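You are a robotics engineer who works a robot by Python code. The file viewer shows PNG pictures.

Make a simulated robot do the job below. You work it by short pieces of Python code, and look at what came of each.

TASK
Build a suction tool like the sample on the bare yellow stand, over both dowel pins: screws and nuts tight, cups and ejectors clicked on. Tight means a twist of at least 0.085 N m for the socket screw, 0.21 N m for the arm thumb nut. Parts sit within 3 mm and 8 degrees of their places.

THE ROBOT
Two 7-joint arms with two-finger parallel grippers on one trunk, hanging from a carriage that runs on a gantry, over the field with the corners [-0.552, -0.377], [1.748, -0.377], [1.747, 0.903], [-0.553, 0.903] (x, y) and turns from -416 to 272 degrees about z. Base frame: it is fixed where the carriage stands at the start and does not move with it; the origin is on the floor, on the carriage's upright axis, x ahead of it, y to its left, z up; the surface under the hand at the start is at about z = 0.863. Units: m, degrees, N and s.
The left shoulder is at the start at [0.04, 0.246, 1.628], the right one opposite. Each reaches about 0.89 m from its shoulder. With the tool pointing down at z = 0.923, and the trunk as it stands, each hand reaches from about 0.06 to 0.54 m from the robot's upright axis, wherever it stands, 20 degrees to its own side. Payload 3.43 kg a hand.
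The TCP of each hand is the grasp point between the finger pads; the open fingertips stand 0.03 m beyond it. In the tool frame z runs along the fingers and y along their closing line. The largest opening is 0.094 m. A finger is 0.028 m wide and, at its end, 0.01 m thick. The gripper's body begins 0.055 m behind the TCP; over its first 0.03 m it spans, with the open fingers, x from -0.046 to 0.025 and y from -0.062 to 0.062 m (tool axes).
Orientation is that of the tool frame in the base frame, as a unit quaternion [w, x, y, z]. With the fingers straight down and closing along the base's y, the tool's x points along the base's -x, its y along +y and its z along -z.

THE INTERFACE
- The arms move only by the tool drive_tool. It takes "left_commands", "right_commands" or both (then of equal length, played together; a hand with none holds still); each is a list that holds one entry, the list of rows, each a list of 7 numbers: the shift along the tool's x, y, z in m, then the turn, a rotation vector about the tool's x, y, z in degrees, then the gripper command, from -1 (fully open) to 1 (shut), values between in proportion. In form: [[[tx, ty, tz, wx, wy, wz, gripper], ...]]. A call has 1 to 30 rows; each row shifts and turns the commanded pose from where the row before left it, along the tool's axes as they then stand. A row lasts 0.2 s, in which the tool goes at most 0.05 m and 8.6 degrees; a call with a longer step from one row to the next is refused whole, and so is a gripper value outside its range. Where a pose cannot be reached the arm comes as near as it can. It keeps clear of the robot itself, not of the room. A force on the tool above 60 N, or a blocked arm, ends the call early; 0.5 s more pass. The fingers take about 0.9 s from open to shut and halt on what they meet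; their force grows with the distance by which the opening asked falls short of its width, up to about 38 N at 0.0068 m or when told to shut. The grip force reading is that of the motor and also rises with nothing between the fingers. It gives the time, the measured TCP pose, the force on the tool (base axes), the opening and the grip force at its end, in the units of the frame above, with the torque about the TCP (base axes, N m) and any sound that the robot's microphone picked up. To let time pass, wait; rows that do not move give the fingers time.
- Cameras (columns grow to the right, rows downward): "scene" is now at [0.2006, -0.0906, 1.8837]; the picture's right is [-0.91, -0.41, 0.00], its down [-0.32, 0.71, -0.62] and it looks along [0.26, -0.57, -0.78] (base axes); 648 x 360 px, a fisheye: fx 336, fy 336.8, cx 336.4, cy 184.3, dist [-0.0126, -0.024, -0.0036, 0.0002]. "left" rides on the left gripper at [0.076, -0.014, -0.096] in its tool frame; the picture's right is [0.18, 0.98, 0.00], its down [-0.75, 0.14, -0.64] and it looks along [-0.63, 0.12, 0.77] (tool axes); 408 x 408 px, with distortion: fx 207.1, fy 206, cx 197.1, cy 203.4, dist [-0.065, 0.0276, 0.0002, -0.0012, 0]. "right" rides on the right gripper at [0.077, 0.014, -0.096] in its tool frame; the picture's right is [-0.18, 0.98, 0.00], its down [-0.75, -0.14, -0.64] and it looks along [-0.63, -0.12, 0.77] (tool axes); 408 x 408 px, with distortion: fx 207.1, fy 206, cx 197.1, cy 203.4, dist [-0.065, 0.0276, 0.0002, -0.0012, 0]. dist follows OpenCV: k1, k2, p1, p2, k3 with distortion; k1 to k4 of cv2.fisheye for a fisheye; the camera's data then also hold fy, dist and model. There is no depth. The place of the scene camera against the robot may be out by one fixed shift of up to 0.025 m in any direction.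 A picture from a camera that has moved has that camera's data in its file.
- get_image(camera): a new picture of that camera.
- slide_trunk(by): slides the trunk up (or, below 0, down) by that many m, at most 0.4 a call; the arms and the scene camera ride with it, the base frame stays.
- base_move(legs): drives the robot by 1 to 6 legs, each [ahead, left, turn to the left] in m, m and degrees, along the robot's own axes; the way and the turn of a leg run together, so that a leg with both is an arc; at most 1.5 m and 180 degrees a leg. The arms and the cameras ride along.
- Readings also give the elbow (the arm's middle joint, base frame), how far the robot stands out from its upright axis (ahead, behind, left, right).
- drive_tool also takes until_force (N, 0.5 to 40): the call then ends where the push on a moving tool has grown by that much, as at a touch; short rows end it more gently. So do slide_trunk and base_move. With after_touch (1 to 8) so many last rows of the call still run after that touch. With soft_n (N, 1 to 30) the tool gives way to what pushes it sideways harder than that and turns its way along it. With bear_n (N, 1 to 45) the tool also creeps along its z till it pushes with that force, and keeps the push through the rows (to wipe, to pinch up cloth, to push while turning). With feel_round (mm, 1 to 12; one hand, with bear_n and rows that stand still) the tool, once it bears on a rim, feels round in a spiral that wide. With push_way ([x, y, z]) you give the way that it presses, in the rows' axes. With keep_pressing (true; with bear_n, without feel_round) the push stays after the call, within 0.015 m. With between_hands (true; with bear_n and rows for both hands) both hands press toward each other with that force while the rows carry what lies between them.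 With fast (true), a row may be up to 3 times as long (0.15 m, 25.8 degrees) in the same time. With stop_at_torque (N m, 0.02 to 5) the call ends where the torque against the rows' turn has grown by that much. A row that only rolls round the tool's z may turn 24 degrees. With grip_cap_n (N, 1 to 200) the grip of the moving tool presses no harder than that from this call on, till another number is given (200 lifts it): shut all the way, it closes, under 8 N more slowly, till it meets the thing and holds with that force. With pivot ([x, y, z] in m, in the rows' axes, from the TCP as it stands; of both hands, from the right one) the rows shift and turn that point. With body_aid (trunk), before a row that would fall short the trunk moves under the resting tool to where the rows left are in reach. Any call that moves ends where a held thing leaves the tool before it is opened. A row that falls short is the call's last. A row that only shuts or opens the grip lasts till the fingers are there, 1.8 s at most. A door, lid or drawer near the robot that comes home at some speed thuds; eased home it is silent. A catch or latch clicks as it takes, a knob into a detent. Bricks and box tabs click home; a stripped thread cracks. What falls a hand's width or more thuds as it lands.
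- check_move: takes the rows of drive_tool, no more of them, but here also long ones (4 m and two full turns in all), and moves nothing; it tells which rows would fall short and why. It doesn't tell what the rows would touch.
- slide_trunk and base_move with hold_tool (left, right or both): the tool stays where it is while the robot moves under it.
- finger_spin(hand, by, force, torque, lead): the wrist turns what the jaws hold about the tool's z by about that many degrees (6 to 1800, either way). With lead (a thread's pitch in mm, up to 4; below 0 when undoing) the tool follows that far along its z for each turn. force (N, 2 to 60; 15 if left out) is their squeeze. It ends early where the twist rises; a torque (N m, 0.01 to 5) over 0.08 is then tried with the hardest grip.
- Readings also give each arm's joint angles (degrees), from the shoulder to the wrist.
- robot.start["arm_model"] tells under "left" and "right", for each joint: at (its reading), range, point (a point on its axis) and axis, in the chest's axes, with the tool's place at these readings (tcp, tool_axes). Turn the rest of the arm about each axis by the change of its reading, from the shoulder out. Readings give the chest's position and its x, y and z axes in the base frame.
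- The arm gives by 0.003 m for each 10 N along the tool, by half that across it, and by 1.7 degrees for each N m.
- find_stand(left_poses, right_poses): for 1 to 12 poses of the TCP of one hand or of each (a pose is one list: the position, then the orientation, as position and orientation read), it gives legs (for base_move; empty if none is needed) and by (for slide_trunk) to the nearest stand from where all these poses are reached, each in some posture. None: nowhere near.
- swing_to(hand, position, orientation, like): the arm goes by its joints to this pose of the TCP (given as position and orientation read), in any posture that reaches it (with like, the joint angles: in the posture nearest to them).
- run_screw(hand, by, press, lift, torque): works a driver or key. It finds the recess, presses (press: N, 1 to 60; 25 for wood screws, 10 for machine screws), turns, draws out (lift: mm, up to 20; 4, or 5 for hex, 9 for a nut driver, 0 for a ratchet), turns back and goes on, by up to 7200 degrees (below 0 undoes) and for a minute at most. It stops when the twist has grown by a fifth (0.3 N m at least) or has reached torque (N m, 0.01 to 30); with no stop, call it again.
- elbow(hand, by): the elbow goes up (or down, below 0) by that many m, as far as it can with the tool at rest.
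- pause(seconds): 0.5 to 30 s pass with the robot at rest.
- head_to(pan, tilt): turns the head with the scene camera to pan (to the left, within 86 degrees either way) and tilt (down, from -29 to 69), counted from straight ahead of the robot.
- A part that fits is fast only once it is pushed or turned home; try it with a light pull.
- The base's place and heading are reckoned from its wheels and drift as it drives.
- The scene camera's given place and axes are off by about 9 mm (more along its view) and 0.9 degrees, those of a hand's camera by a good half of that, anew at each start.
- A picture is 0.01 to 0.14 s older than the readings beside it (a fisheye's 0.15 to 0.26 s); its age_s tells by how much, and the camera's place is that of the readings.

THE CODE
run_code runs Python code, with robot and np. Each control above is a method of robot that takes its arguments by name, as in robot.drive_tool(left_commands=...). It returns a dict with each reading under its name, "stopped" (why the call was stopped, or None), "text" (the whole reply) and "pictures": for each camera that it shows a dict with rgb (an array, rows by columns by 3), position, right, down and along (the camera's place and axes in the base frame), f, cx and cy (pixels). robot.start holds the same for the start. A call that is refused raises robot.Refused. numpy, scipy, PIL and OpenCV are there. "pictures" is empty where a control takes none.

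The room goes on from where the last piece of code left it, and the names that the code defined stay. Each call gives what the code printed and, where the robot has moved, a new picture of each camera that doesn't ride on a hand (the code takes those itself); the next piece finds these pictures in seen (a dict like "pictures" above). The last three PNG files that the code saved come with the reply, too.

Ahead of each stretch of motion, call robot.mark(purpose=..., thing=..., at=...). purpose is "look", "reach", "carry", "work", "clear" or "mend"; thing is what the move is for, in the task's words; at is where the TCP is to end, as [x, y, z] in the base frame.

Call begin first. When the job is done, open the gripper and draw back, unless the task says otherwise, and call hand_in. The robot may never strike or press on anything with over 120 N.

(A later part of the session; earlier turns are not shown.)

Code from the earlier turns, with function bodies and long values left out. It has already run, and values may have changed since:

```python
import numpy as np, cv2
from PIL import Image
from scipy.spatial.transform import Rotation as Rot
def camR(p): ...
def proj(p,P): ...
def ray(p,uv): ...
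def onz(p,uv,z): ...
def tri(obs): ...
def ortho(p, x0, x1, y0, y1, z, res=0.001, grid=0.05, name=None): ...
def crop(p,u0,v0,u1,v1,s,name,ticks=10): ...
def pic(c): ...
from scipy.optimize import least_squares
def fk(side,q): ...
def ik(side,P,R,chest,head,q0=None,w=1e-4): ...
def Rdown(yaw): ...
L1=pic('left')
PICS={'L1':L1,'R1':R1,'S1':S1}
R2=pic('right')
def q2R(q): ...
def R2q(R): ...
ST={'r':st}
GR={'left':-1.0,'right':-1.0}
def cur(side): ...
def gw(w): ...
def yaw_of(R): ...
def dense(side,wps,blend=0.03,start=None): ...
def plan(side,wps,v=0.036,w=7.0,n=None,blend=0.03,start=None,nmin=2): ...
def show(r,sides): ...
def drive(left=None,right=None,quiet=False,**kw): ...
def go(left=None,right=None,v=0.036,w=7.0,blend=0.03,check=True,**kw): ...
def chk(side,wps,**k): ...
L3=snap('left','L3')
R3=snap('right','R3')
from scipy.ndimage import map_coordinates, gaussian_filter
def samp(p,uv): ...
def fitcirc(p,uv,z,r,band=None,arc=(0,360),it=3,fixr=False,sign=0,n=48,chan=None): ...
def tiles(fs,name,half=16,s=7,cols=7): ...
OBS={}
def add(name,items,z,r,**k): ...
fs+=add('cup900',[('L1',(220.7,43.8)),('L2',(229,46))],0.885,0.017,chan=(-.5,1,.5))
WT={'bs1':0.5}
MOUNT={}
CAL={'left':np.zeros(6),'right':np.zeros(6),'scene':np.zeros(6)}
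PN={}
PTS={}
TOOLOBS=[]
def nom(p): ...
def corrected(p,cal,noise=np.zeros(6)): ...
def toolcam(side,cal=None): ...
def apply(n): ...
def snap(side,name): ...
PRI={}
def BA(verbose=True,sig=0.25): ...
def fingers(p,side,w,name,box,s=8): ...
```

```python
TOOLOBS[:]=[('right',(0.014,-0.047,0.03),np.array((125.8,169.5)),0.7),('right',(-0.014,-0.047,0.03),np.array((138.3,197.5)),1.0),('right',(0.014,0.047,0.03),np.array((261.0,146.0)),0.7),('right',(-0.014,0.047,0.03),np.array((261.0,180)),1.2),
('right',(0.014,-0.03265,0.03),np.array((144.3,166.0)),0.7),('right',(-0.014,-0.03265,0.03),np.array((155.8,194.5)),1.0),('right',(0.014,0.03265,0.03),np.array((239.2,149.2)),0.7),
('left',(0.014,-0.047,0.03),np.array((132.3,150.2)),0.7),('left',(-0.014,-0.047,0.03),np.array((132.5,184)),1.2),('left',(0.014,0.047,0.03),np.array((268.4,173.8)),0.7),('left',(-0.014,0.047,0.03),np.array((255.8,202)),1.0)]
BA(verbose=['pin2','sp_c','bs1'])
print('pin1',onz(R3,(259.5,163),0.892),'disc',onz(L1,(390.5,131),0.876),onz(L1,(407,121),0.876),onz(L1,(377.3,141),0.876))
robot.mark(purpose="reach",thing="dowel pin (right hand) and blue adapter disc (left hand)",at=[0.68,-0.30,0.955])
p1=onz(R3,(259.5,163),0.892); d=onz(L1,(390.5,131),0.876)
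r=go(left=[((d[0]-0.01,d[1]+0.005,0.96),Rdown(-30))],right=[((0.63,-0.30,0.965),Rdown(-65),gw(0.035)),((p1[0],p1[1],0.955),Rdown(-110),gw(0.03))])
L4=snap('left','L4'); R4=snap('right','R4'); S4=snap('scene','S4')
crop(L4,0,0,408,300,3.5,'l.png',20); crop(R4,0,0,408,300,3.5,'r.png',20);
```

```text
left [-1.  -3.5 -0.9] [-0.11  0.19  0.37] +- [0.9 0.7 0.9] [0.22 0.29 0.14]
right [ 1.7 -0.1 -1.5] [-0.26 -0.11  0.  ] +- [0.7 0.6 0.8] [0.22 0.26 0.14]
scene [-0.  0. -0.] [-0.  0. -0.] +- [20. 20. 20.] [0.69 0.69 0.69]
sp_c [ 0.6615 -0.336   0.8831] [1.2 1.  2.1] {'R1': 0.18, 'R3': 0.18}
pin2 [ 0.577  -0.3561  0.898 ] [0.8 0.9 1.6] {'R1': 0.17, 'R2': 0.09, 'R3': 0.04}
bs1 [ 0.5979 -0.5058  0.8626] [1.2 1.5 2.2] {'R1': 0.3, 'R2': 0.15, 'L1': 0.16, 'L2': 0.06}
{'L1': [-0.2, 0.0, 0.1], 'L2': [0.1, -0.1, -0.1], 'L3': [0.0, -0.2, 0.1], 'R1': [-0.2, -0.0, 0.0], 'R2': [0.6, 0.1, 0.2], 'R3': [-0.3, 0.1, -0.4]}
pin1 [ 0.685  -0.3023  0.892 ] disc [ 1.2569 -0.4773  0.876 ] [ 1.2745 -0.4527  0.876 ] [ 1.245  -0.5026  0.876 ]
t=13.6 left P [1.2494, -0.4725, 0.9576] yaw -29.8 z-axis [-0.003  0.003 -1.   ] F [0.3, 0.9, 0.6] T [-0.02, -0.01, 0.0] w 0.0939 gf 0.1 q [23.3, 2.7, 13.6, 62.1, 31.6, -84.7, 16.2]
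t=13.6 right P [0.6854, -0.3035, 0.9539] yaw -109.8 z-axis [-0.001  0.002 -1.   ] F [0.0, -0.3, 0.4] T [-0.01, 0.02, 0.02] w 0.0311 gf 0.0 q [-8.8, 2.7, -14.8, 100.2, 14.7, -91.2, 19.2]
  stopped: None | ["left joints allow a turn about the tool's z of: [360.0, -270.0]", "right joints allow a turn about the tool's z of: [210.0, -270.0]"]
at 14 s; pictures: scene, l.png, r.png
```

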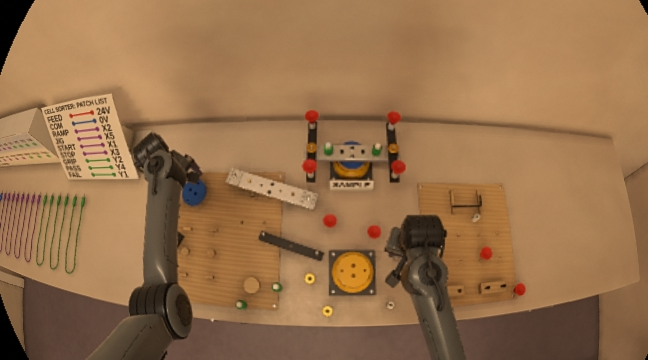

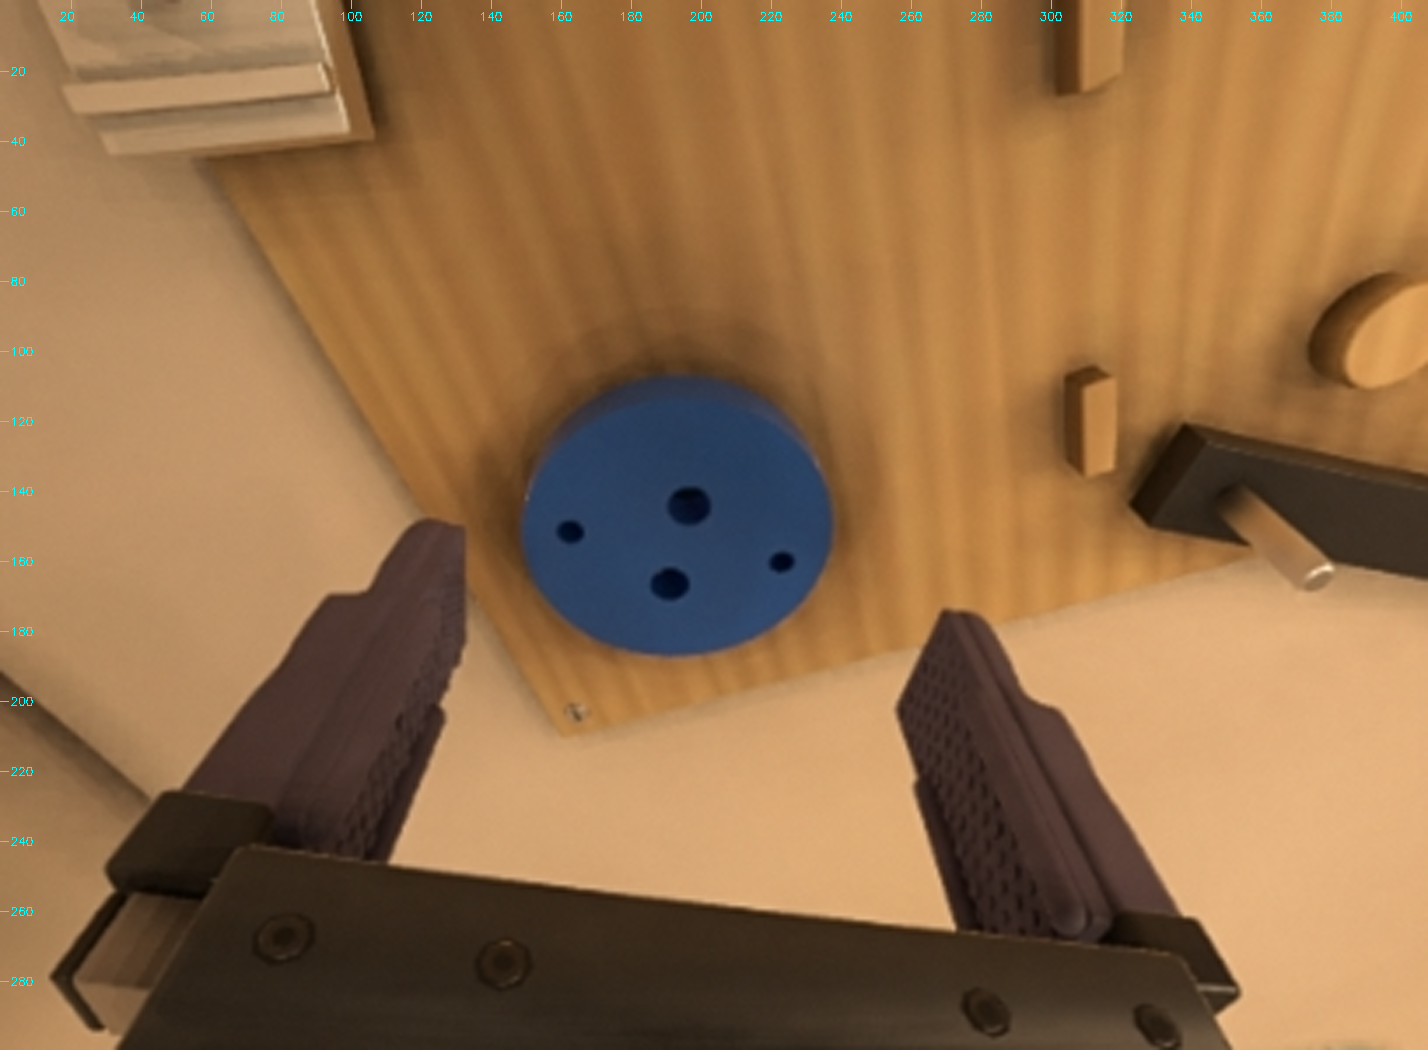

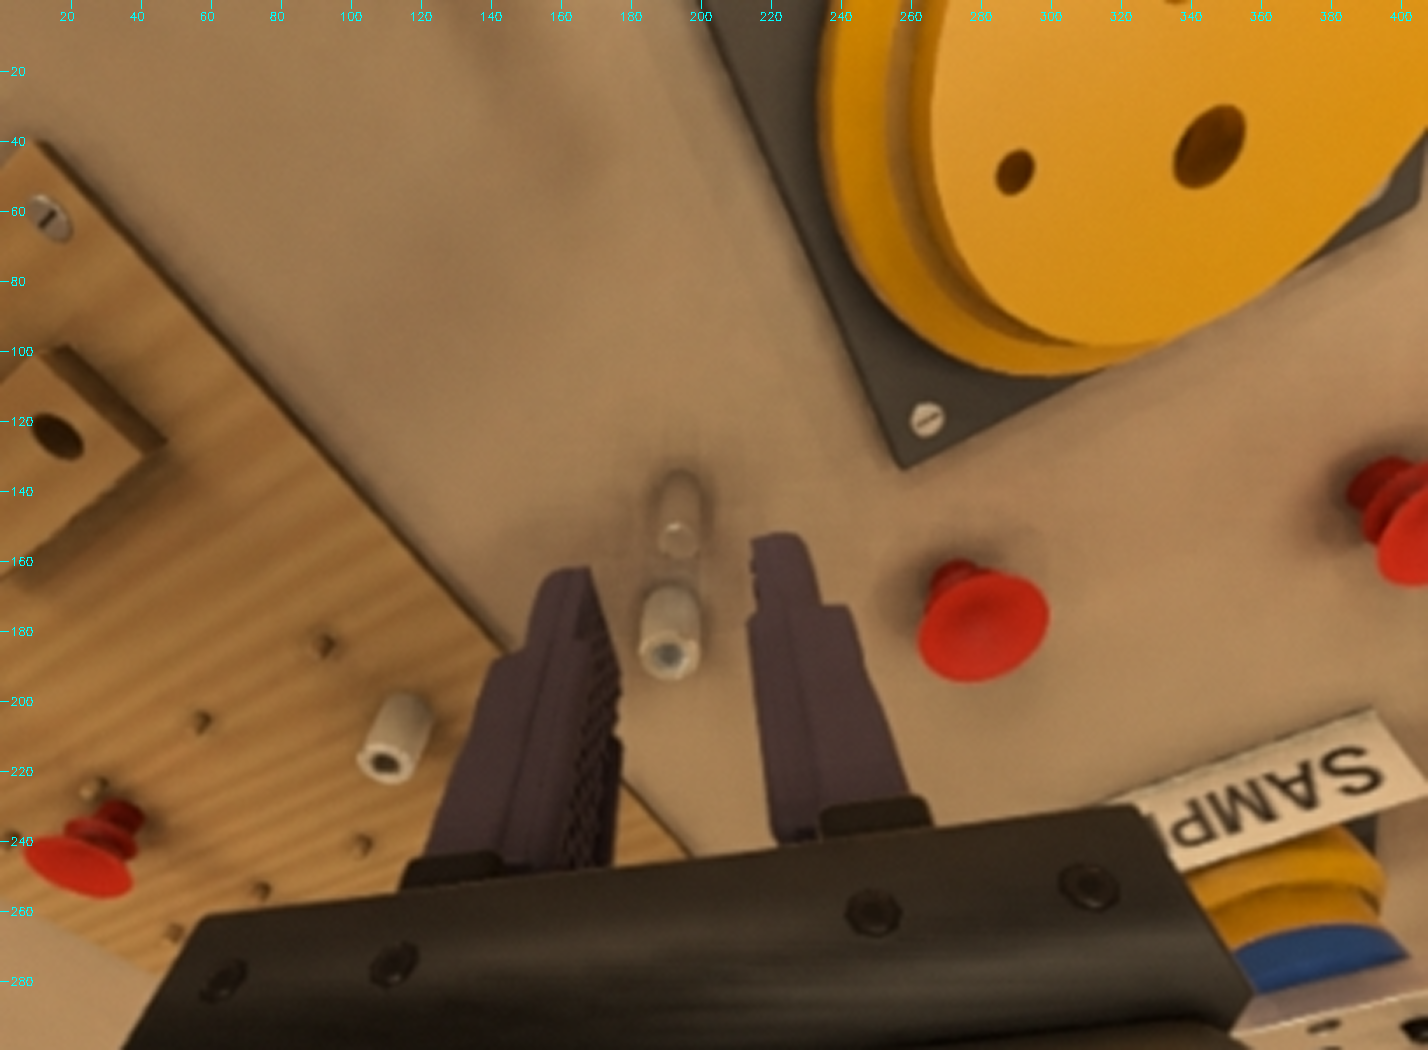

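```python
fs=[]
fs+=add('sp_b',[('R4',(109.7,217.4))],0.888,0.0043,sign=1)
fs+=add('sp_c',[('R4',(190.8,186.5))],0.883,0.0043,sign=1)
fs+=add('st_far',[('R3',(349,189)),('R4',(345.3,41.5))],0.905,0.005,sign=1)
fs+=add('st_near',[('R3',(366.8,173))],0.905,0.005,sign=1)
fs+=add('st_sR',[('R3',(341.5,173)),('R4',(289.7,48.8))],0.905,0.0028,sign=1)
fs+=add('st_sL',[('R3',(372.7,189.3))],0.905,0.0028,sign=1)
fs+=add('st_b1',[('R3',(287,179)),('R4',(264.5,119.3))],0.862,0.004,sign=-1)
fs+=add('pin1',[('R4',(193.5,153.5))],0.892,0.004,sign=-1)
fs+=add('dh1',[('L1',(389,127.6)),('L4',(196.6,144))],0.876,0.005,sign=1)
fs+=add('dh2',[('L1',(391.6,134.7)),('L4',(191,166.3))],0.876,0.005,sign=1)
fs+=add('dh3',[('L1',(377.3,141)),('L3',(254,217.8)),('L4',(162.5,151.4))],0.876,0.003,sign=1)
fs+=add('dh4',[('L1',(404.6,120.7)),('L4',(223,160))],0.876,0.003,sign=1)
fs+=add('armB_p1',[('L3',(368.5,179)),('L4',(375.7,163.3))],0.905,0.0035,sign=-1)
fs+=add('cup790',[('R4',(280.7,178.3))],0.888,0.018,chan=(-.5,1,.5),arc=(150,390))
tiles(fs,'t.png')
OBS['bs2']={'L1':np.array((386.5,155.3)),'L4':np.array((164.3,203))}; WT['bs2']=0.6
BA()
crop(R4,170,120,220,200,14,'r.png');
```

```text
left [-1.4 -4.  -1. ] [0.09 0.06 0.28] +- [0.5 0.6 0.9] [0.18 0.15 0.11]
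right [ 1.8 -0.  -1.5] [-0.29 -0.04 -0.01] +- [0.7 0.5 0.8] [0.19 0.24 0.13]
scene [-0. -0. -0.] [-0.  0. -0.] +- [20. 20. 20.] [0.69 0.69 0.69]
sp_a [ 0.4479 -0.4071  0.8897] [0.7 0.9 1.5] {'R1': 0.07, 'R2': 0.11, 'R3': 0.06}
sp_b [ 0.5657 -0.3226  0.8892] [0.7 0.6 1. ] {'R1': 0.17, 'R3': 0.13, 'R4': 0.18}
sp_c [ 0.6614 -0.3361  0.8829] [0.6 0.7 1.2] {'R1': 0.1, 'R3': 0.3, 'R4': 0.14}
pin2 [ 0.5768 -0.3561  0.8982] [0.7 0.6 1.2] {'R1': 0.17, 'R2': 0.09, 'R3': 0.04}
peg1 [ 0.3776 -0.3621  0.8716] [1.7 1.2 5.7] {'R1': 0.01, 'R2': 0.01}
peg2 [ 0.4392 -0.3616  0.8707] [0.7 0.8 1.5] {'R1': 0.26, 'R2': 0.13, 'R3': 0.05}
peg3 [ 0.5011 -0.3618  0.8691] [0.8 0.7 1.3] {'R1': 0.28, 'R2': 0.07, 'R3': 0.28}
bs1 [ 0.5983 -0.5067  0.8612] [1.  1.2 1.9] {'R1': 0.34, 'R2': 0.1, 'L1': 0.16, 'L2': 0.11}
bh1 [ 1.0243 -0.4798  0.8796] [0.9 0.8 1.7] {'L1': 0.04, 'L2': 0.05, 'L3': 0.02}
bh2 [ 1.0176 -0.5038  0.879 ] [0.9 0.8 1.8] {'L1': 0.0, 'L2': 0.03, 'L3': 0.02}
bh3 [ 0.9939 -0.4844  0.8767] [0.9 0.8 1.8] {'L1': 0.14, 'L2': 0.08, 'L3': 0.02}
bh4 [ 1.048  -0.4992  0.8812] [1.  0.8 1.8] {'L1': 0.07, 'L2': 0.14, 'L3': 0.09}
snutL [ 0.9056 -0.576   0.9581] [1.2 2.  3. ] {'L1': 0.03, 'L2': 0.02}
scup [ 0.6903 -0.5049  0.9976] [0.8 0.8 1.3] {'L1': 0.13, 'L2': 0.11, 'R1': 0.09}
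cup900 [ 0.8569 -0.3999  0.8839] [ 2.   0.8 17. ] {'L1': 0.0, 'L2': 0.0}
st_far [ 0.7974 -0.2802  0.9076] [1.4 1.  2.3] {'R3': 0.05, 'R4': 0.02}
st_sR [ 0.7696 -0.2678  0.9076] [1.  0.8 2. ] {'R3': 0.02, 'R4': 0.01}
st_b1 [ 0.7487 -0.3167  0.8657] [0.8 0.9 2. ] {'R3': 0.02, 'R4': 0.01}
dh1 [ 1.2426 -0.4712  0.8836] [1.3 0.8 2.3] {'L1': 0.07, 'L4': 0.03}
dh2 [ 1.2637 -0.484   0.8801] [1.6 1.  2.6] {'L1': 0.01, 'L4': 0.0}
dh3 [ 1.2392 -0.5018  0.8839] [1.1 0.9 1.9] {'L1': 0.08, 'L3': 0.09, 'L4': 0.04}
dh4 [ 1.2671 -0.4535  0.8797] [1.7 0.8 2.8] {'L1': 0.01, 'L4': 0.01}
armB_p1 [ 1.2851 -0.3393  0.9166] [1.2 0.9 1.5] {'L3': 0.08, 'L4': 0.05}
bs2 [ 1.3092 -0.5351  0.863 ] [2.8 1.8 3.5] {'L1': 0.16, 'L4': 0.08}
{'L1': [-0.3, 0.2, 0.1], 'L2': [0.2, -0.2, -0.3], 'L3': [0.4, -0.2, 0.9], 'L4': [-0.3, 0.0, -0.4], 'R1': [-0.1, -0.1, -0.0], 'R2': [0.5, 0.1, 0.3], 'R3': [-0.4, -0.0, -0.3], 'R4': [0.1, 0.1, -0.0]}
at 14 s; pictures: t.png, r.png
```

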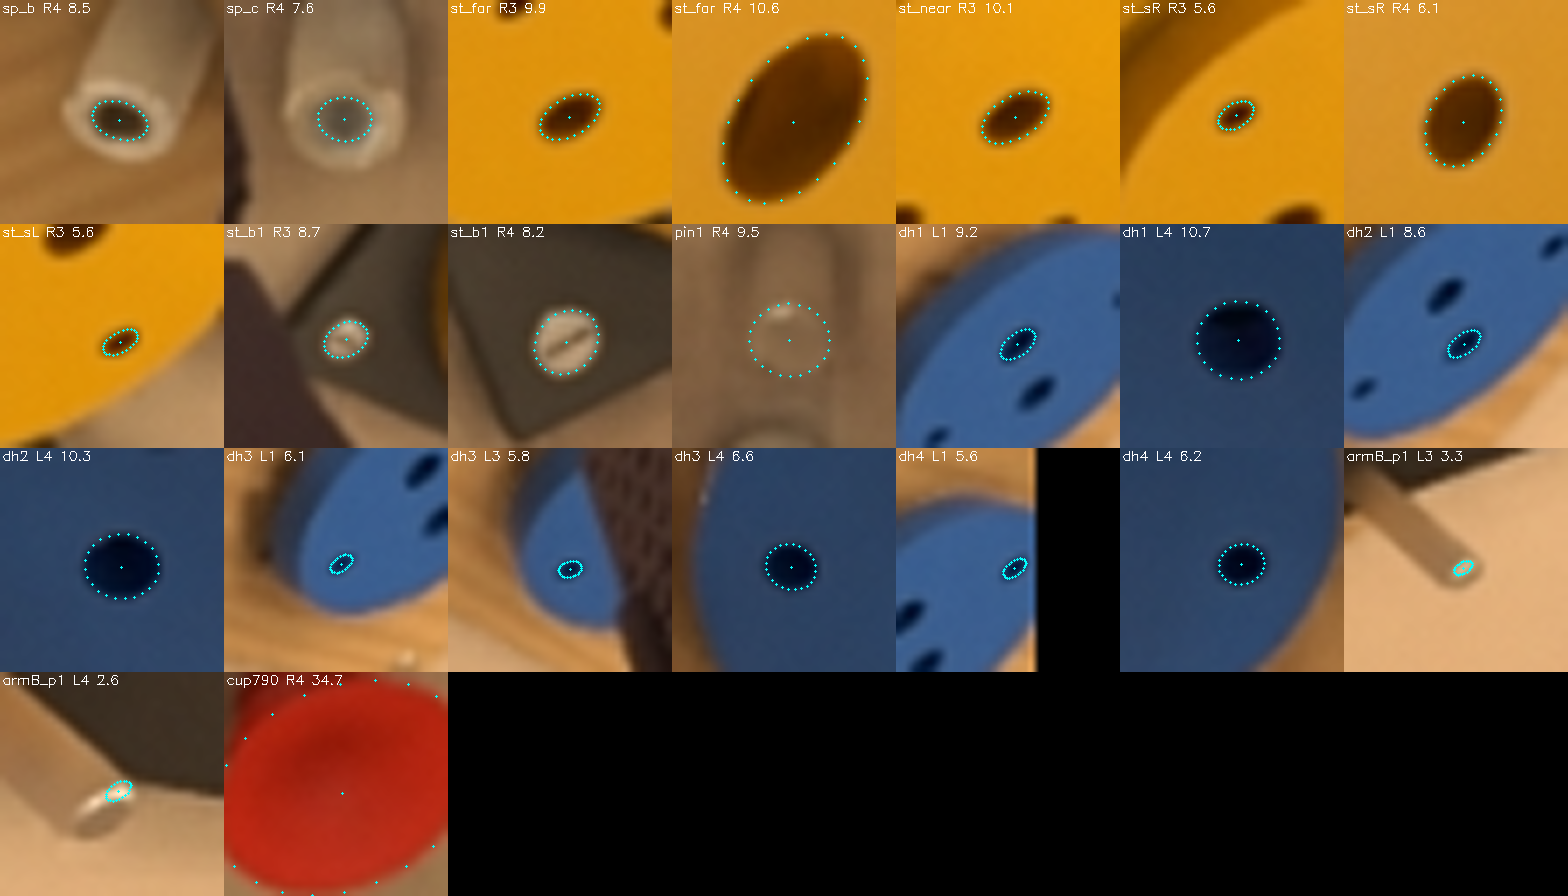

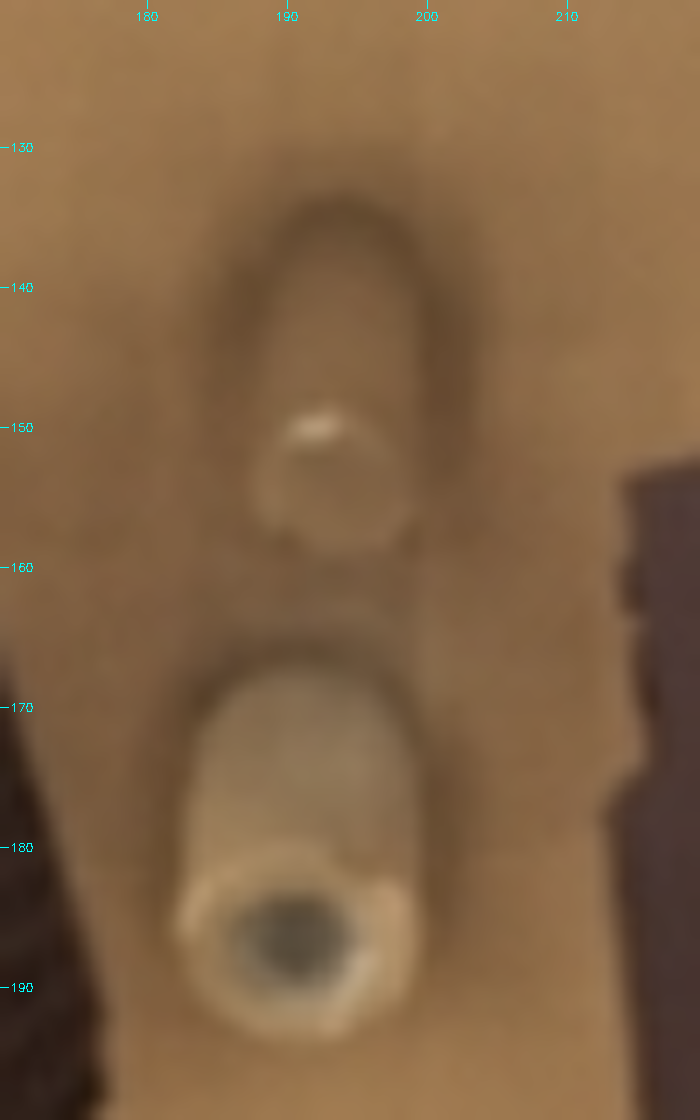

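```python
OBS.pop('armB_p1')
POSE={}
def setpose(p): POSE[p['side']]=(p['TP'].copy(),p['TR'].copy())
_cur=lambda side:(np.array(ST['r'][side+'_position'],float), q2R(ST['r'][side+'_orientation']))
def cur(side): return POSE[side] if side in POSE else _cur(side)
def drive(left=None,right=None,quiet=False,**kw):
    a={}
    if left is not None: a['left_commands']=[left]
    if right is not None: a['right_commands']=[right]
    r=robot.drive_tool(**a,**kw); ST['r']=r
    for s,x in (('left',left),('right',right)):
        if x is not None: GR[s]=x[-1][6]; POSE.pop(s,None)
    if not quiet: show(r,[s for s,x in (('left',left),('right',right)) if x is not None])
    return r
def show(r,sides):
    ex=[l for l in r['text'].split('\n') if not any(l.startswith(k) for k in ('left_','right_','trunk','robot x','stands','chest','head','time_s','left joints allow','right joints allow'))]
    for s in sides:
        R=q2R(r[s+'_orientation'])
        print(f"t={r['time_s']} {s} P",r[s+'_position'],'yaw %.1f'%yaw_of(R),'z-axis',np.round(R[:,2],3),'F',r[s+'_wrist_force'],'T',r[s+'_torque'],'w',r[s+'_grip_width'],'gf',r[s+'_finger_force'],'q',r[s+'_joint angles'])
    if r['stopped'] or ex: print('  stopped:',r['stopped'],'|',ex)
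def snap(side,name):
    p=pic(side); p['side']=side
    if side!='scene': p['tcp'],p['R']=_cur(side); p['w']=ST['r'][side+'_grip_width']
    PICS[name]=p; apply(name)
    if side!='scene': setpose(p); print(name,'pose',p['TP'],'yaw %.2f'%yaw_of(p['TR']),'z',p['TR'][:,2])
    return p
def grip(side,g,**kw): return drive(**{side:[[0,0,0,0,0,0,g]]},**kw)
def circ(c,r,n=36,R=np.eye(3)):
    a=np.linspace(0,2*np.pi,n,endpoint=False); return np.array(c)+r*np.c_[np.cos(a),np.sin(a),0*a]@R.T
def over(p,box,s,sets,name,ticks=10):
    im=crop(p,*box,s,None,ticks); cols=[(0,255,255),(255,0,255),(0,255,0),(255,255,255),(255,80,80),(80,80,255)]
    for i,P in enumerate(sets):
        for x,y in proj(p,P): cv2.circle(im,(int(round((x-box[0]+.5)*s-.5)),int(round((y-box[1]+.5)*s-.5))),1,cols[i%6],-1)
    if name: Image.fromarray(im).save(name)
    return im
pin1=onz(R4,(193.3,153.7),0.892); print(pin1)
over(R4,(170,120,220,170),14,[circ(pin1,0.004),circ(pin1-[0,0,0.034],0.005)],'r.png')
setpose(R4); setpose(L4)
robot.mark(purpose="reach",thing="first dowel pin",at=[pin1[0],pin1[1],0.910])
go(right=[((pin1[0],pin1[1],0.935),Rdown(-110),gw(0.024)),((pin1[0],pin1[1],0.910),Rdown(-110),gw(0.024))],v=0.015)
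R5=snap('right','R5')
over(R5,(150,130,250,220),10,[circ(pin1,0.004),circ(pin1-[0,0,0.034],0.005)],'r2.png');
```

```text
[ 0.6843 -0.3029  0.892 ]
t=14.7 right P [0.6846, -0.3018, 0.9109] yaw -110.2 z-axis [ 0.004  0.001 -1.   ] F [0.6, 0.9, -0.3] T [0.0, -0.05, 0.0] w 0.0244 gf 0.0 q [-8.7, 0.2, -12.3, 92.6, 13.8, -84.0, 17.8]
R5 pose [ 0.6839 -0.3012  0.9102] yaw -110.12 z [ 0.0041  0.0018 -1.    ]
at 15 s; pictures: scene, r.png, r2.png
```

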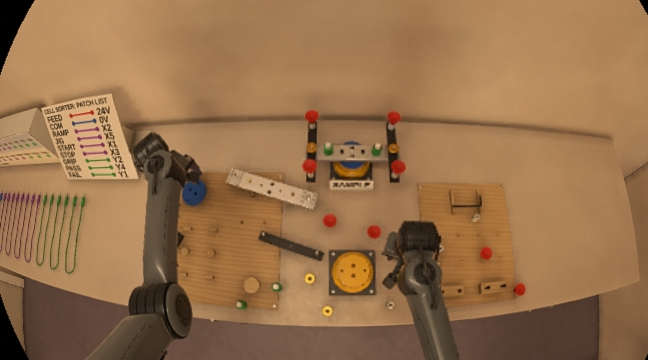

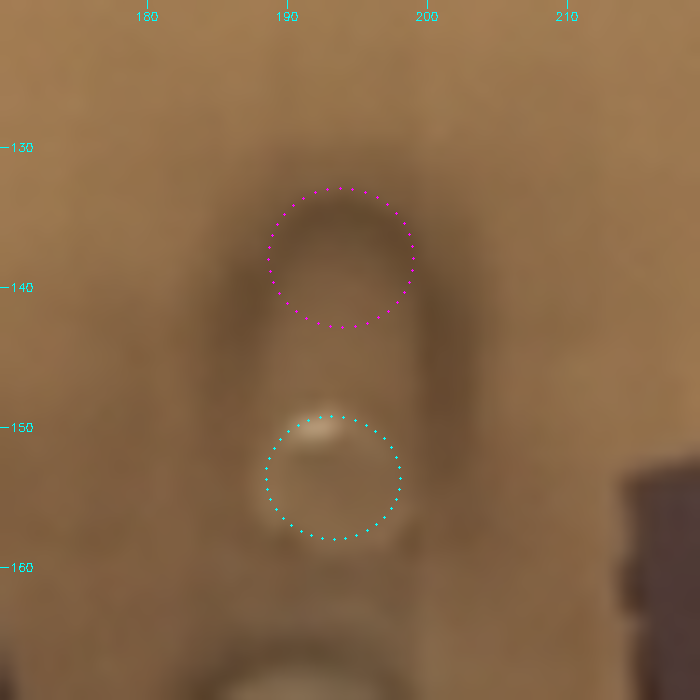

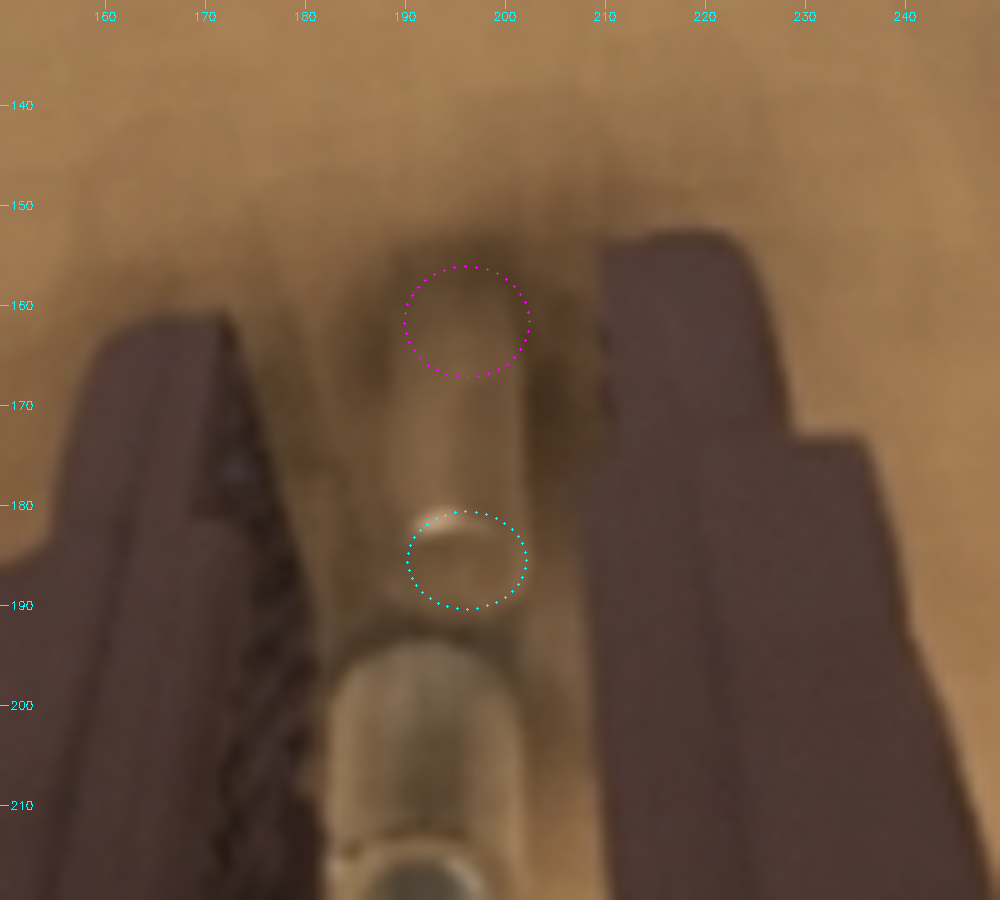

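```python
grip('right',1.0)
R6=snap('right','R6')
P,R=cur('right'); h=PTS['st_far']
robot.mark(purpose="carry",thing="first dowel pin",at=[h[0],h[1],0.97])
go(right=[((P[0],P[1],0.965),Rdown(-110)),((0.76,-0.288,0.978),Rdown(-103)),((h[0],h[1]-0.001,0.975),Rdown(-100))],v=0.03,blend=0.025)
R7=snap('right','R7')
crop(R6,150,130,250,220,8,'r.png'); crop(R7,110,70,290,220,8,'r2.png');
```

```text
t=15.7 right P [0.6846, -0.3021, 0.9112] yaw -110.2 z-axis [ 0.004  0.001 -1.   ] F [0.1, 0.4, -0.1] T [-0.04, 0.02, 0.03] w 0.0083 gf 38.6 q [-8.7, 0.2, -12.3, 92.7, 13.8, -84.0, 17.9]
R6 pose [ 0.684  -0.3015  0.9106] yaw -110.12 z [ 0.0043  0.0008 -1.    ]
t=17.5 right P [0.7969, -0.2822, 0.9744] yaw -100.0 z-axis [-0.002 -0.001 -1.   ] F [-0.8, -0.5, -0.5] T [0.04, 0.02, -0.03] w 0.0087 gf 38.4 q [-4.5, 4.7, -34.7, 100.8, 15.5, -94.7, 28.7]
R7 pose [ 0.7988 -0.282   0.9754] yaw -100.08 z [-0.001   0.0008 -1.    ]
at 17 s; pictures: scene, r.png, r2.png
```

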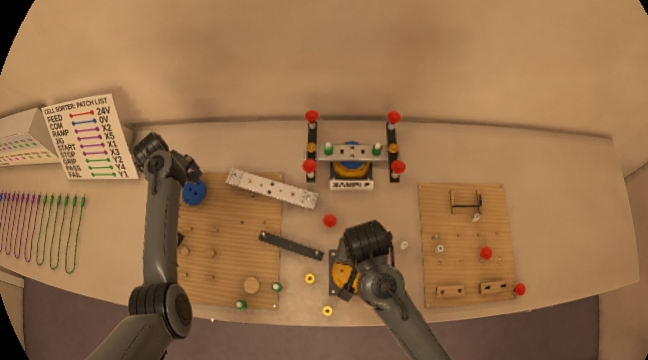

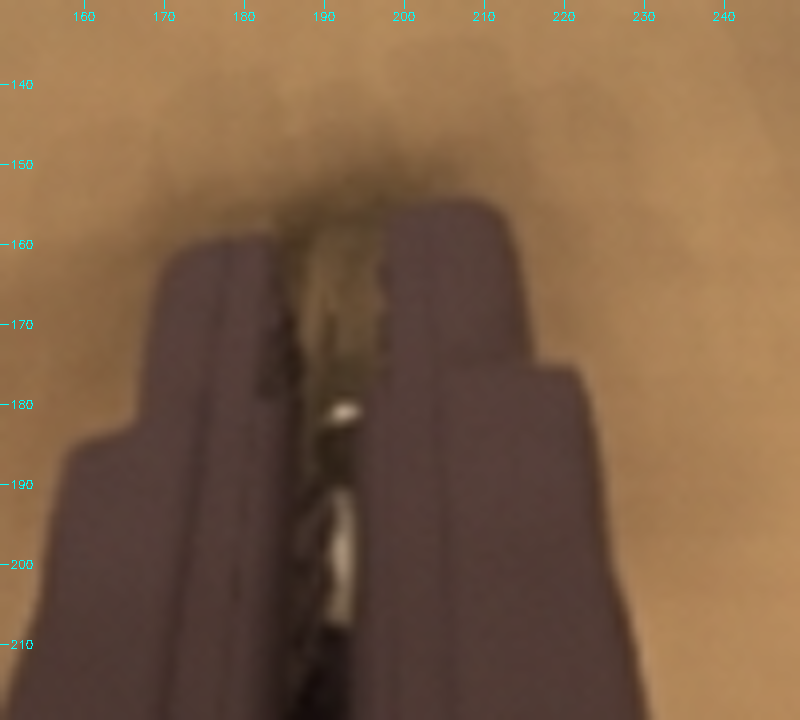

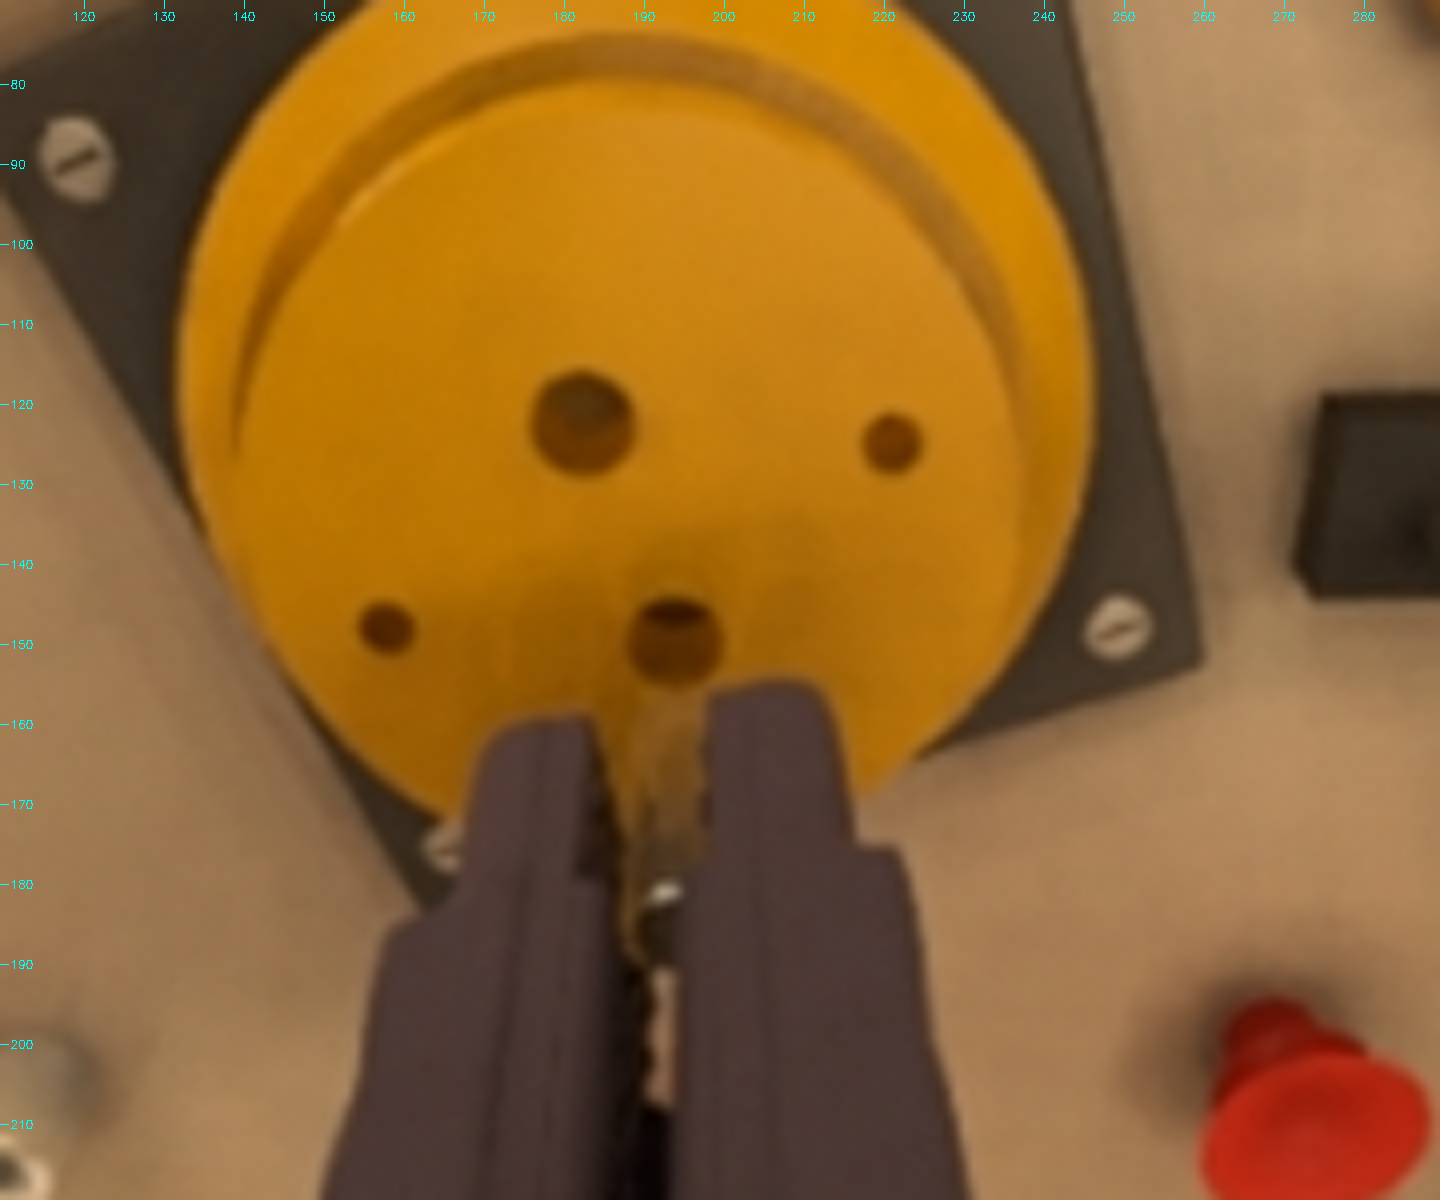

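```python
fs=[]
fs+=add('st_far',[('R7',(194,149.7))],0.9076,0.005,sign=1)
fs+=add('st_near',[('R7',(182.5,122.3))],0.9076,0.005,sign=1)
fs+=add('st_sR',[('R7',(157.8,148))],0.9076,0.003,sign=1)
fs+=add('st_sL',[('R7',(221,124.8))],0.9076,0.003,sign=1)
fs+=add('st_b1',[('R7',(166,175.5))],0.8657,0.004,sign=-1) if False else []
fs+=add('st_b2',[('R3',(343,114)),('R7',(119.2,89.3))],0.8657,0.004,sign=-1)
fs+=add('st_b3',[('R7',(249.3,147.8))],0.8657,0.004,sign=-1)
fs+=add('sp_c',[('R5',(192,223))],0.883,0.0043,sign=1)
fs+=add('cup790',[('R7',(274,211))],0.888,0.018,chan=(-.5,1,.5),arc=(150,390))
for nm in ('sp_b','st_b1'):
    z=PTS[nm][2]; fs+=add(nm,[(n,proj(PICS[n],PTS[nm])[0]) for n in ('R5','R6')],z,0.0042,sign=1 if nm[:2]=='sp' else -1)
for nm in ('st_sR','st_far'):
    fs+=add(nm,[(n,proj(PICS[n],PTS[nm])[0]) for n in ('R5','R6')],0.9076,0.003 if nm=='st_sR' else 0.005,sign=1)
fs+=add('sp_b',[('R7',proj(R7,PTS['sp_b'])[0])],0.889,0.0042,sign=1)
tiles(fs,'t.png')
OBS['pin1']={'R4':np.array((193.3,153.7)),'R5':np.array((195.0,185.6))}; WT['pin1']=0.5
```

```text
at 17 s; pictures: t.png
```

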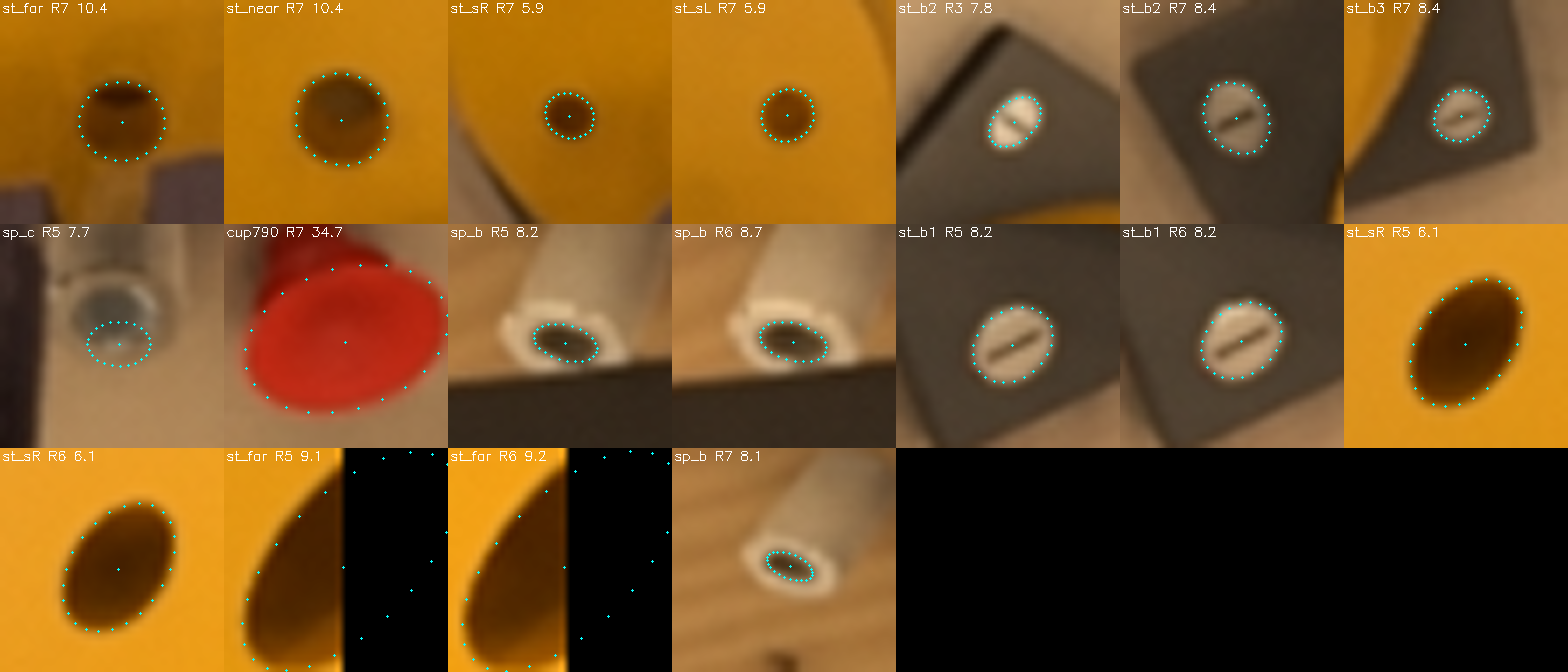

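```python
OBS['sp_c'].pop('R5'); OBS['st_far'].pop('R5'); OBS['st_far'].pop('R6')
BA(verbose=['st_far','st_near','st_sR','st_sL','st_b1','st_b2','pin1','pin2','sp_b','cup790'])
def intool(p,X): return p['TR'].T@(np.array(X)-p['TP'])
def toworld(p,x): return p['TP']+np.array(x)@p['TR'].T
for n in ('R5','R6','R7'): print(n,PICS[n]['TP'],PICS[n]['TR'][:,2])
top=intool(R6,PTS['pin1']); bot=intool(R6,PTS['pin1']-[0,0,0.035]); print('pin in tool',top,bot)
top[1]=bot[1]=0
print('pin bottom now',toworld(R7,bot))
over(R7,(170,135,220,200),16,[circ(toworld(R7,top),0.004),circ(toworld(R7,bot),0.004),circ(PTS['st_far'],0.0052)],'r.png');
```

```text
Traceback (most recent call last):
  File "code21", line 3, in <module>
    BA(verbose=['st_far','st_near','st_sR','st_sL','st_b1','st_b2','pin1','pin2','sp_b','cup790'])
    ~~^^^^^^^^^^^^^^^^^^^^^^^^^^^^^^^^^^^^^^^^^^^^^^^^^^^^^^^^^^^^^^^^^^^^^^^^^^^^^^^^^^^^^^^^^^^^
  File "code15", line 56, in BA
    x=s.x; cov=np.linalg.inv(s.jac.T@s.jac); sd=np.sqrt(np.diag(cov))
               ~~~~~~~~~~~~~^^^^^^^^^^^^^^^
numpy.linalg.LinAlgError: Singular matrix
at 17 s; pictures: none, as the robot has not moved
```

```python
for k,v in OBS.items():
    if len(v)>=2:
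        X,e=tri([(PICS[n],uv) for n,uv in v.items()]); m=max(np.abs(x).max() for x in e)
        if m>0.8 or not 0.85<X[2]<1.01: print(k,X,dict(zip(v,e)))
```

```text
st_sR [ 0.7699 -0.2678  0.9065] {'R3': array([-0.3, -0.5]), 'R4': array([-0.2, -0.6]), 'R7': array([-0.4, -0.2]), 'R5': array([1.5, 0.5]), 'R6': array([1.1, 0.8])}
cup790 [ 0.76   -0.0842  1.2163] {'R4': array([-20586.2, -20370.5]), 'R7': array([-20579.7, -20403. ])}
at 17 s; pictures: none, as the robot has not moved
```

```python
OBS['cup900']['R7']=OBS['cup790'].pop('R7')
BA(verbose=['st_far','st_near','st_sR','st_sL','st_b1','st_b2','pin1','pin2','sp_b','cup900'])
def intool(p,X): return p['TR'].T@(np.array(X)-p['TP'])
def toworld(p,x): return p['TP']+np.array(x)@p['TR'].T
for n in ('R5','R6','R7'): print(n,PICS[n]['TP'],PICS[n]['TR'][:,2])
top=intool(R6,PTS['pin1']); bot=intool(R6,PTS['pin1']-[0,0,0.035]); print('pin in tool',top,bot)
top[1]=bot[1]=0
print('pin bottom now',toworld(R7,bot))
over(R7,(170,135,220,200),16,[circ(toworld(R7,top),0.004),circ(toworld(R7,bot),0.004),circ(PTS['st_far'],0.0052)],'r.png');
```

```text
left [-1.2 -3.9 -0.9] [0.03 0.12 0.26] +- [0.5 0.6 0.9] [0.18 0.15 0.1 ]
right [ 2.1  0.3 -1.5] [-0.42  0.07  0.04] +- [0.5 0.5 0.7] [0.16 0.15 0.1 ]
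scene [ 0.  0. -0.] [0. 0. 0.] +- [20. 20. 20.] [0.69 0.69 0.69]
sp_b [ 0.5654 -0.3222  0.8896] [0.5 0.5 0.8] {'R1': 0.16, 'R3': 0.15, 'R4': 0.12, 'R5': 0.06, 'R6': 0.1, 'R7': 0.13}
pin2 [ 0.5765 -0.3557  0.8984] [0.5 0.6 1. ] {'R1': 0.17, 'R2': 0.08, 'R3': 0.04}
cup900 [ 0.8565 -0.3996  0.8859] [0.5 0.7 1.1] {'L1': 0.02, 'L2': 0.0, 'R7': 0.01}
st_far [ 0.7982 -0.2803  0.9063] [0.4 0.6 1. ] {'R3': 0.05, 'R4': 0.07, 'R7': 0.14}
st_near [ 0.7981 -0.2553  0.9064] [0.5 0.6 1.1] {'R3': 0.0, 'R7': 0.0}
st_sR [ 0.77   -0.2677  0.9065] [0.4 0.5 1. ] {'R3': 0.1, 'R4': 0.12, 'R7': 0.08, 'R5': 0.08, 'R6': 0.06}
st_sL [ 0.8263 -0.268   0.9061] [0.5 0.6 1.1] {'R3': 0.03, 'R7': 0.02}
st_b1 [ 0.7486 -0.3166  0.865 ] [0.4 0.6 1.1] {'R3': 0.1, 'R4': 0.06, 'R5': 0.09, 'R6': 0.02}
pin1 [ 0.6844 -0.3021  0.8933] [1.1 1.7 3.3] {'R4': 0.03, 'R5': 0.02}
st_b2 [ 0.7489 -0.2184  0.8651] [0.5 0.5 1.1] {'R3': 0.16, 'R7': 0.13}
{'L4': [-0.3, 0.1, -0.3], 'R1': [-0.2, -0.2, -0.1], 'R2': [0.4, 0.2, 0.3], 'R3': [-0.5, 0.1, -0.3], 'R4': [-0.1, 0.5, 0.3], 'R5': [0.3, -0.2, 0.1], 'R6': [0.3, -0.4, -0.2], 'R7': [-0.2, 0.1, -0.3]}
R5 [ 0.6842 -0.3015  0.9103] [ 0.0043  0.0019 -1.    ]
R6 [ 0.6843 -0.3019  0.9104] [ 0.0048  0.0008 -1.    ]
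R7 [ 0.7986 -0.2819  0.9751] [-0.0013  0.0007 -1.    ]
pin in tool [-0.0002  0.0002  0.0171] [-0.0003  0.      0.0521]
pin bottom now [ 0.7985 -0.2822  0.923 ]
at 17 s; pictures: r.png
```

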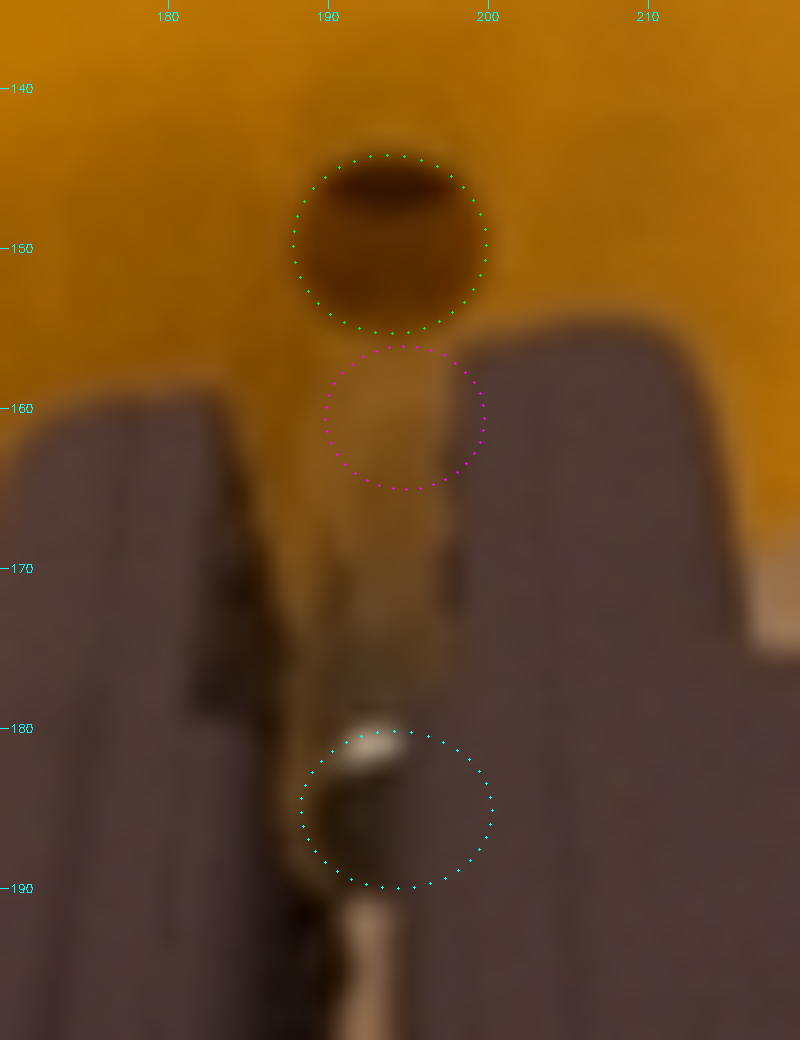

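```python
LM={'st_far':(0.0052,1),'st_near':(0.0052,1),'st_sR':(0.003,1),'st_sL':(0.003,1),'st_b1':(0.0042,-1),'st_b2':(0.0042,-1)}
def locate(name,names,tile=None,keep=True):
    p=PICS[name]; fs=[]; good=[]
    for k in names:
        uv=proj(p,PTS[k])[0]
        if not (8<uv[0]<400 and 8<uv[1]<400): continue
        f=fitcirc(p,uv,PTS[k][2],LM[k][0],sign=LM[k][1],it=4,band=0.002)
        ok=abs(f['r']-LM[k][0])<0.0004 and f['rms']<0.3
        fs.append((f"{k} {f['r']*2000:.1f} {f['rms']:.2f} {'' if ok else 'BAD'}",f))
        if ok: good.append((k,f['uv']))
    if tile: tiles(fs,tile)
    if not good: print('no landmarks'); return
    X=np.array([PTS[k] for k,_ in good]); U=np.array([u for _,u in good])
    def f(nz): return np.r_[(proj(corrected(p,CAL[p['side']],nz)[0],X)-U).ravel()/0.15,nz/np.array([0.0006]*3+[0.0012]*3)]
    s=least_squares(f,np.zeros(6),x_scale=1e-3); PN[name]=s.x; apply(name); setpose(p)
    if keep:
        for k,u in good: OBS[k][name]=u
    print(name,'located',p['TP'],'z',p['TR'][:,2],'yaw %.2f'%yaw_of(p['TR']),'with',[k for k,_ in good],'res',np.round(np.abs(s.fun[:-6]).max()*0.15,2),'shift',np.round(s.x[:3]*1000,1))
setpose(R7)
Rt=Rdown(-100); h=PTS['st_far']
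tgt=h+[0,0,0.003]-Rt@bot
robot.mark(purpose="carry",thing="first dowel pin",at=list(map(float,tgt-[0,0,0.017])))
go(right=[(tgt,Rt)],v=0.008)
R8=snap('right','R8'); locate('R8',['st_near','st_sR','st_sL','st_b2'])
print('pin bottom - hole (mm)',(toworld(R8,bot)-h)*1000)
over(R8,(160,120,230,200),12,[circ(toworld(R8,top),0.004),circ(toworld(R8,bot),0.004),circ(PTS['st_far'],0.0052)],'r.png');
```

```text
t=18.3 right P [0.7975, -0.2795, 0.9609] yaw -100.0 z-axis [-0.001  0.002 -1.   ] F [-0.6, 0.0, -0.3] T [0.01, -0.01, -0.01] w 0.0087 gf 38.0 q [-5.1, 4.3, -34.2, 98.8, 15.4, -92.4, 28.3]
R8 pose [ 0.7985 -0.2795  0.9607] yaw -100.06 z [-0.0019  0.0006 -1.    ]
R8 located [ 0.7989 -0.2795  0.9609] z [-0.0017  0.0006 -1.    ] yaw -100.07 with ['st_near', 'st_sR', 'st_sL', 'st_b2'] res 0.06 shift [ 0.4 -0.   0.2]
pin bottom - hole (mm) [0.5646 0.5956 2.5274]
at 18 s; pictures: scene, r.png
```

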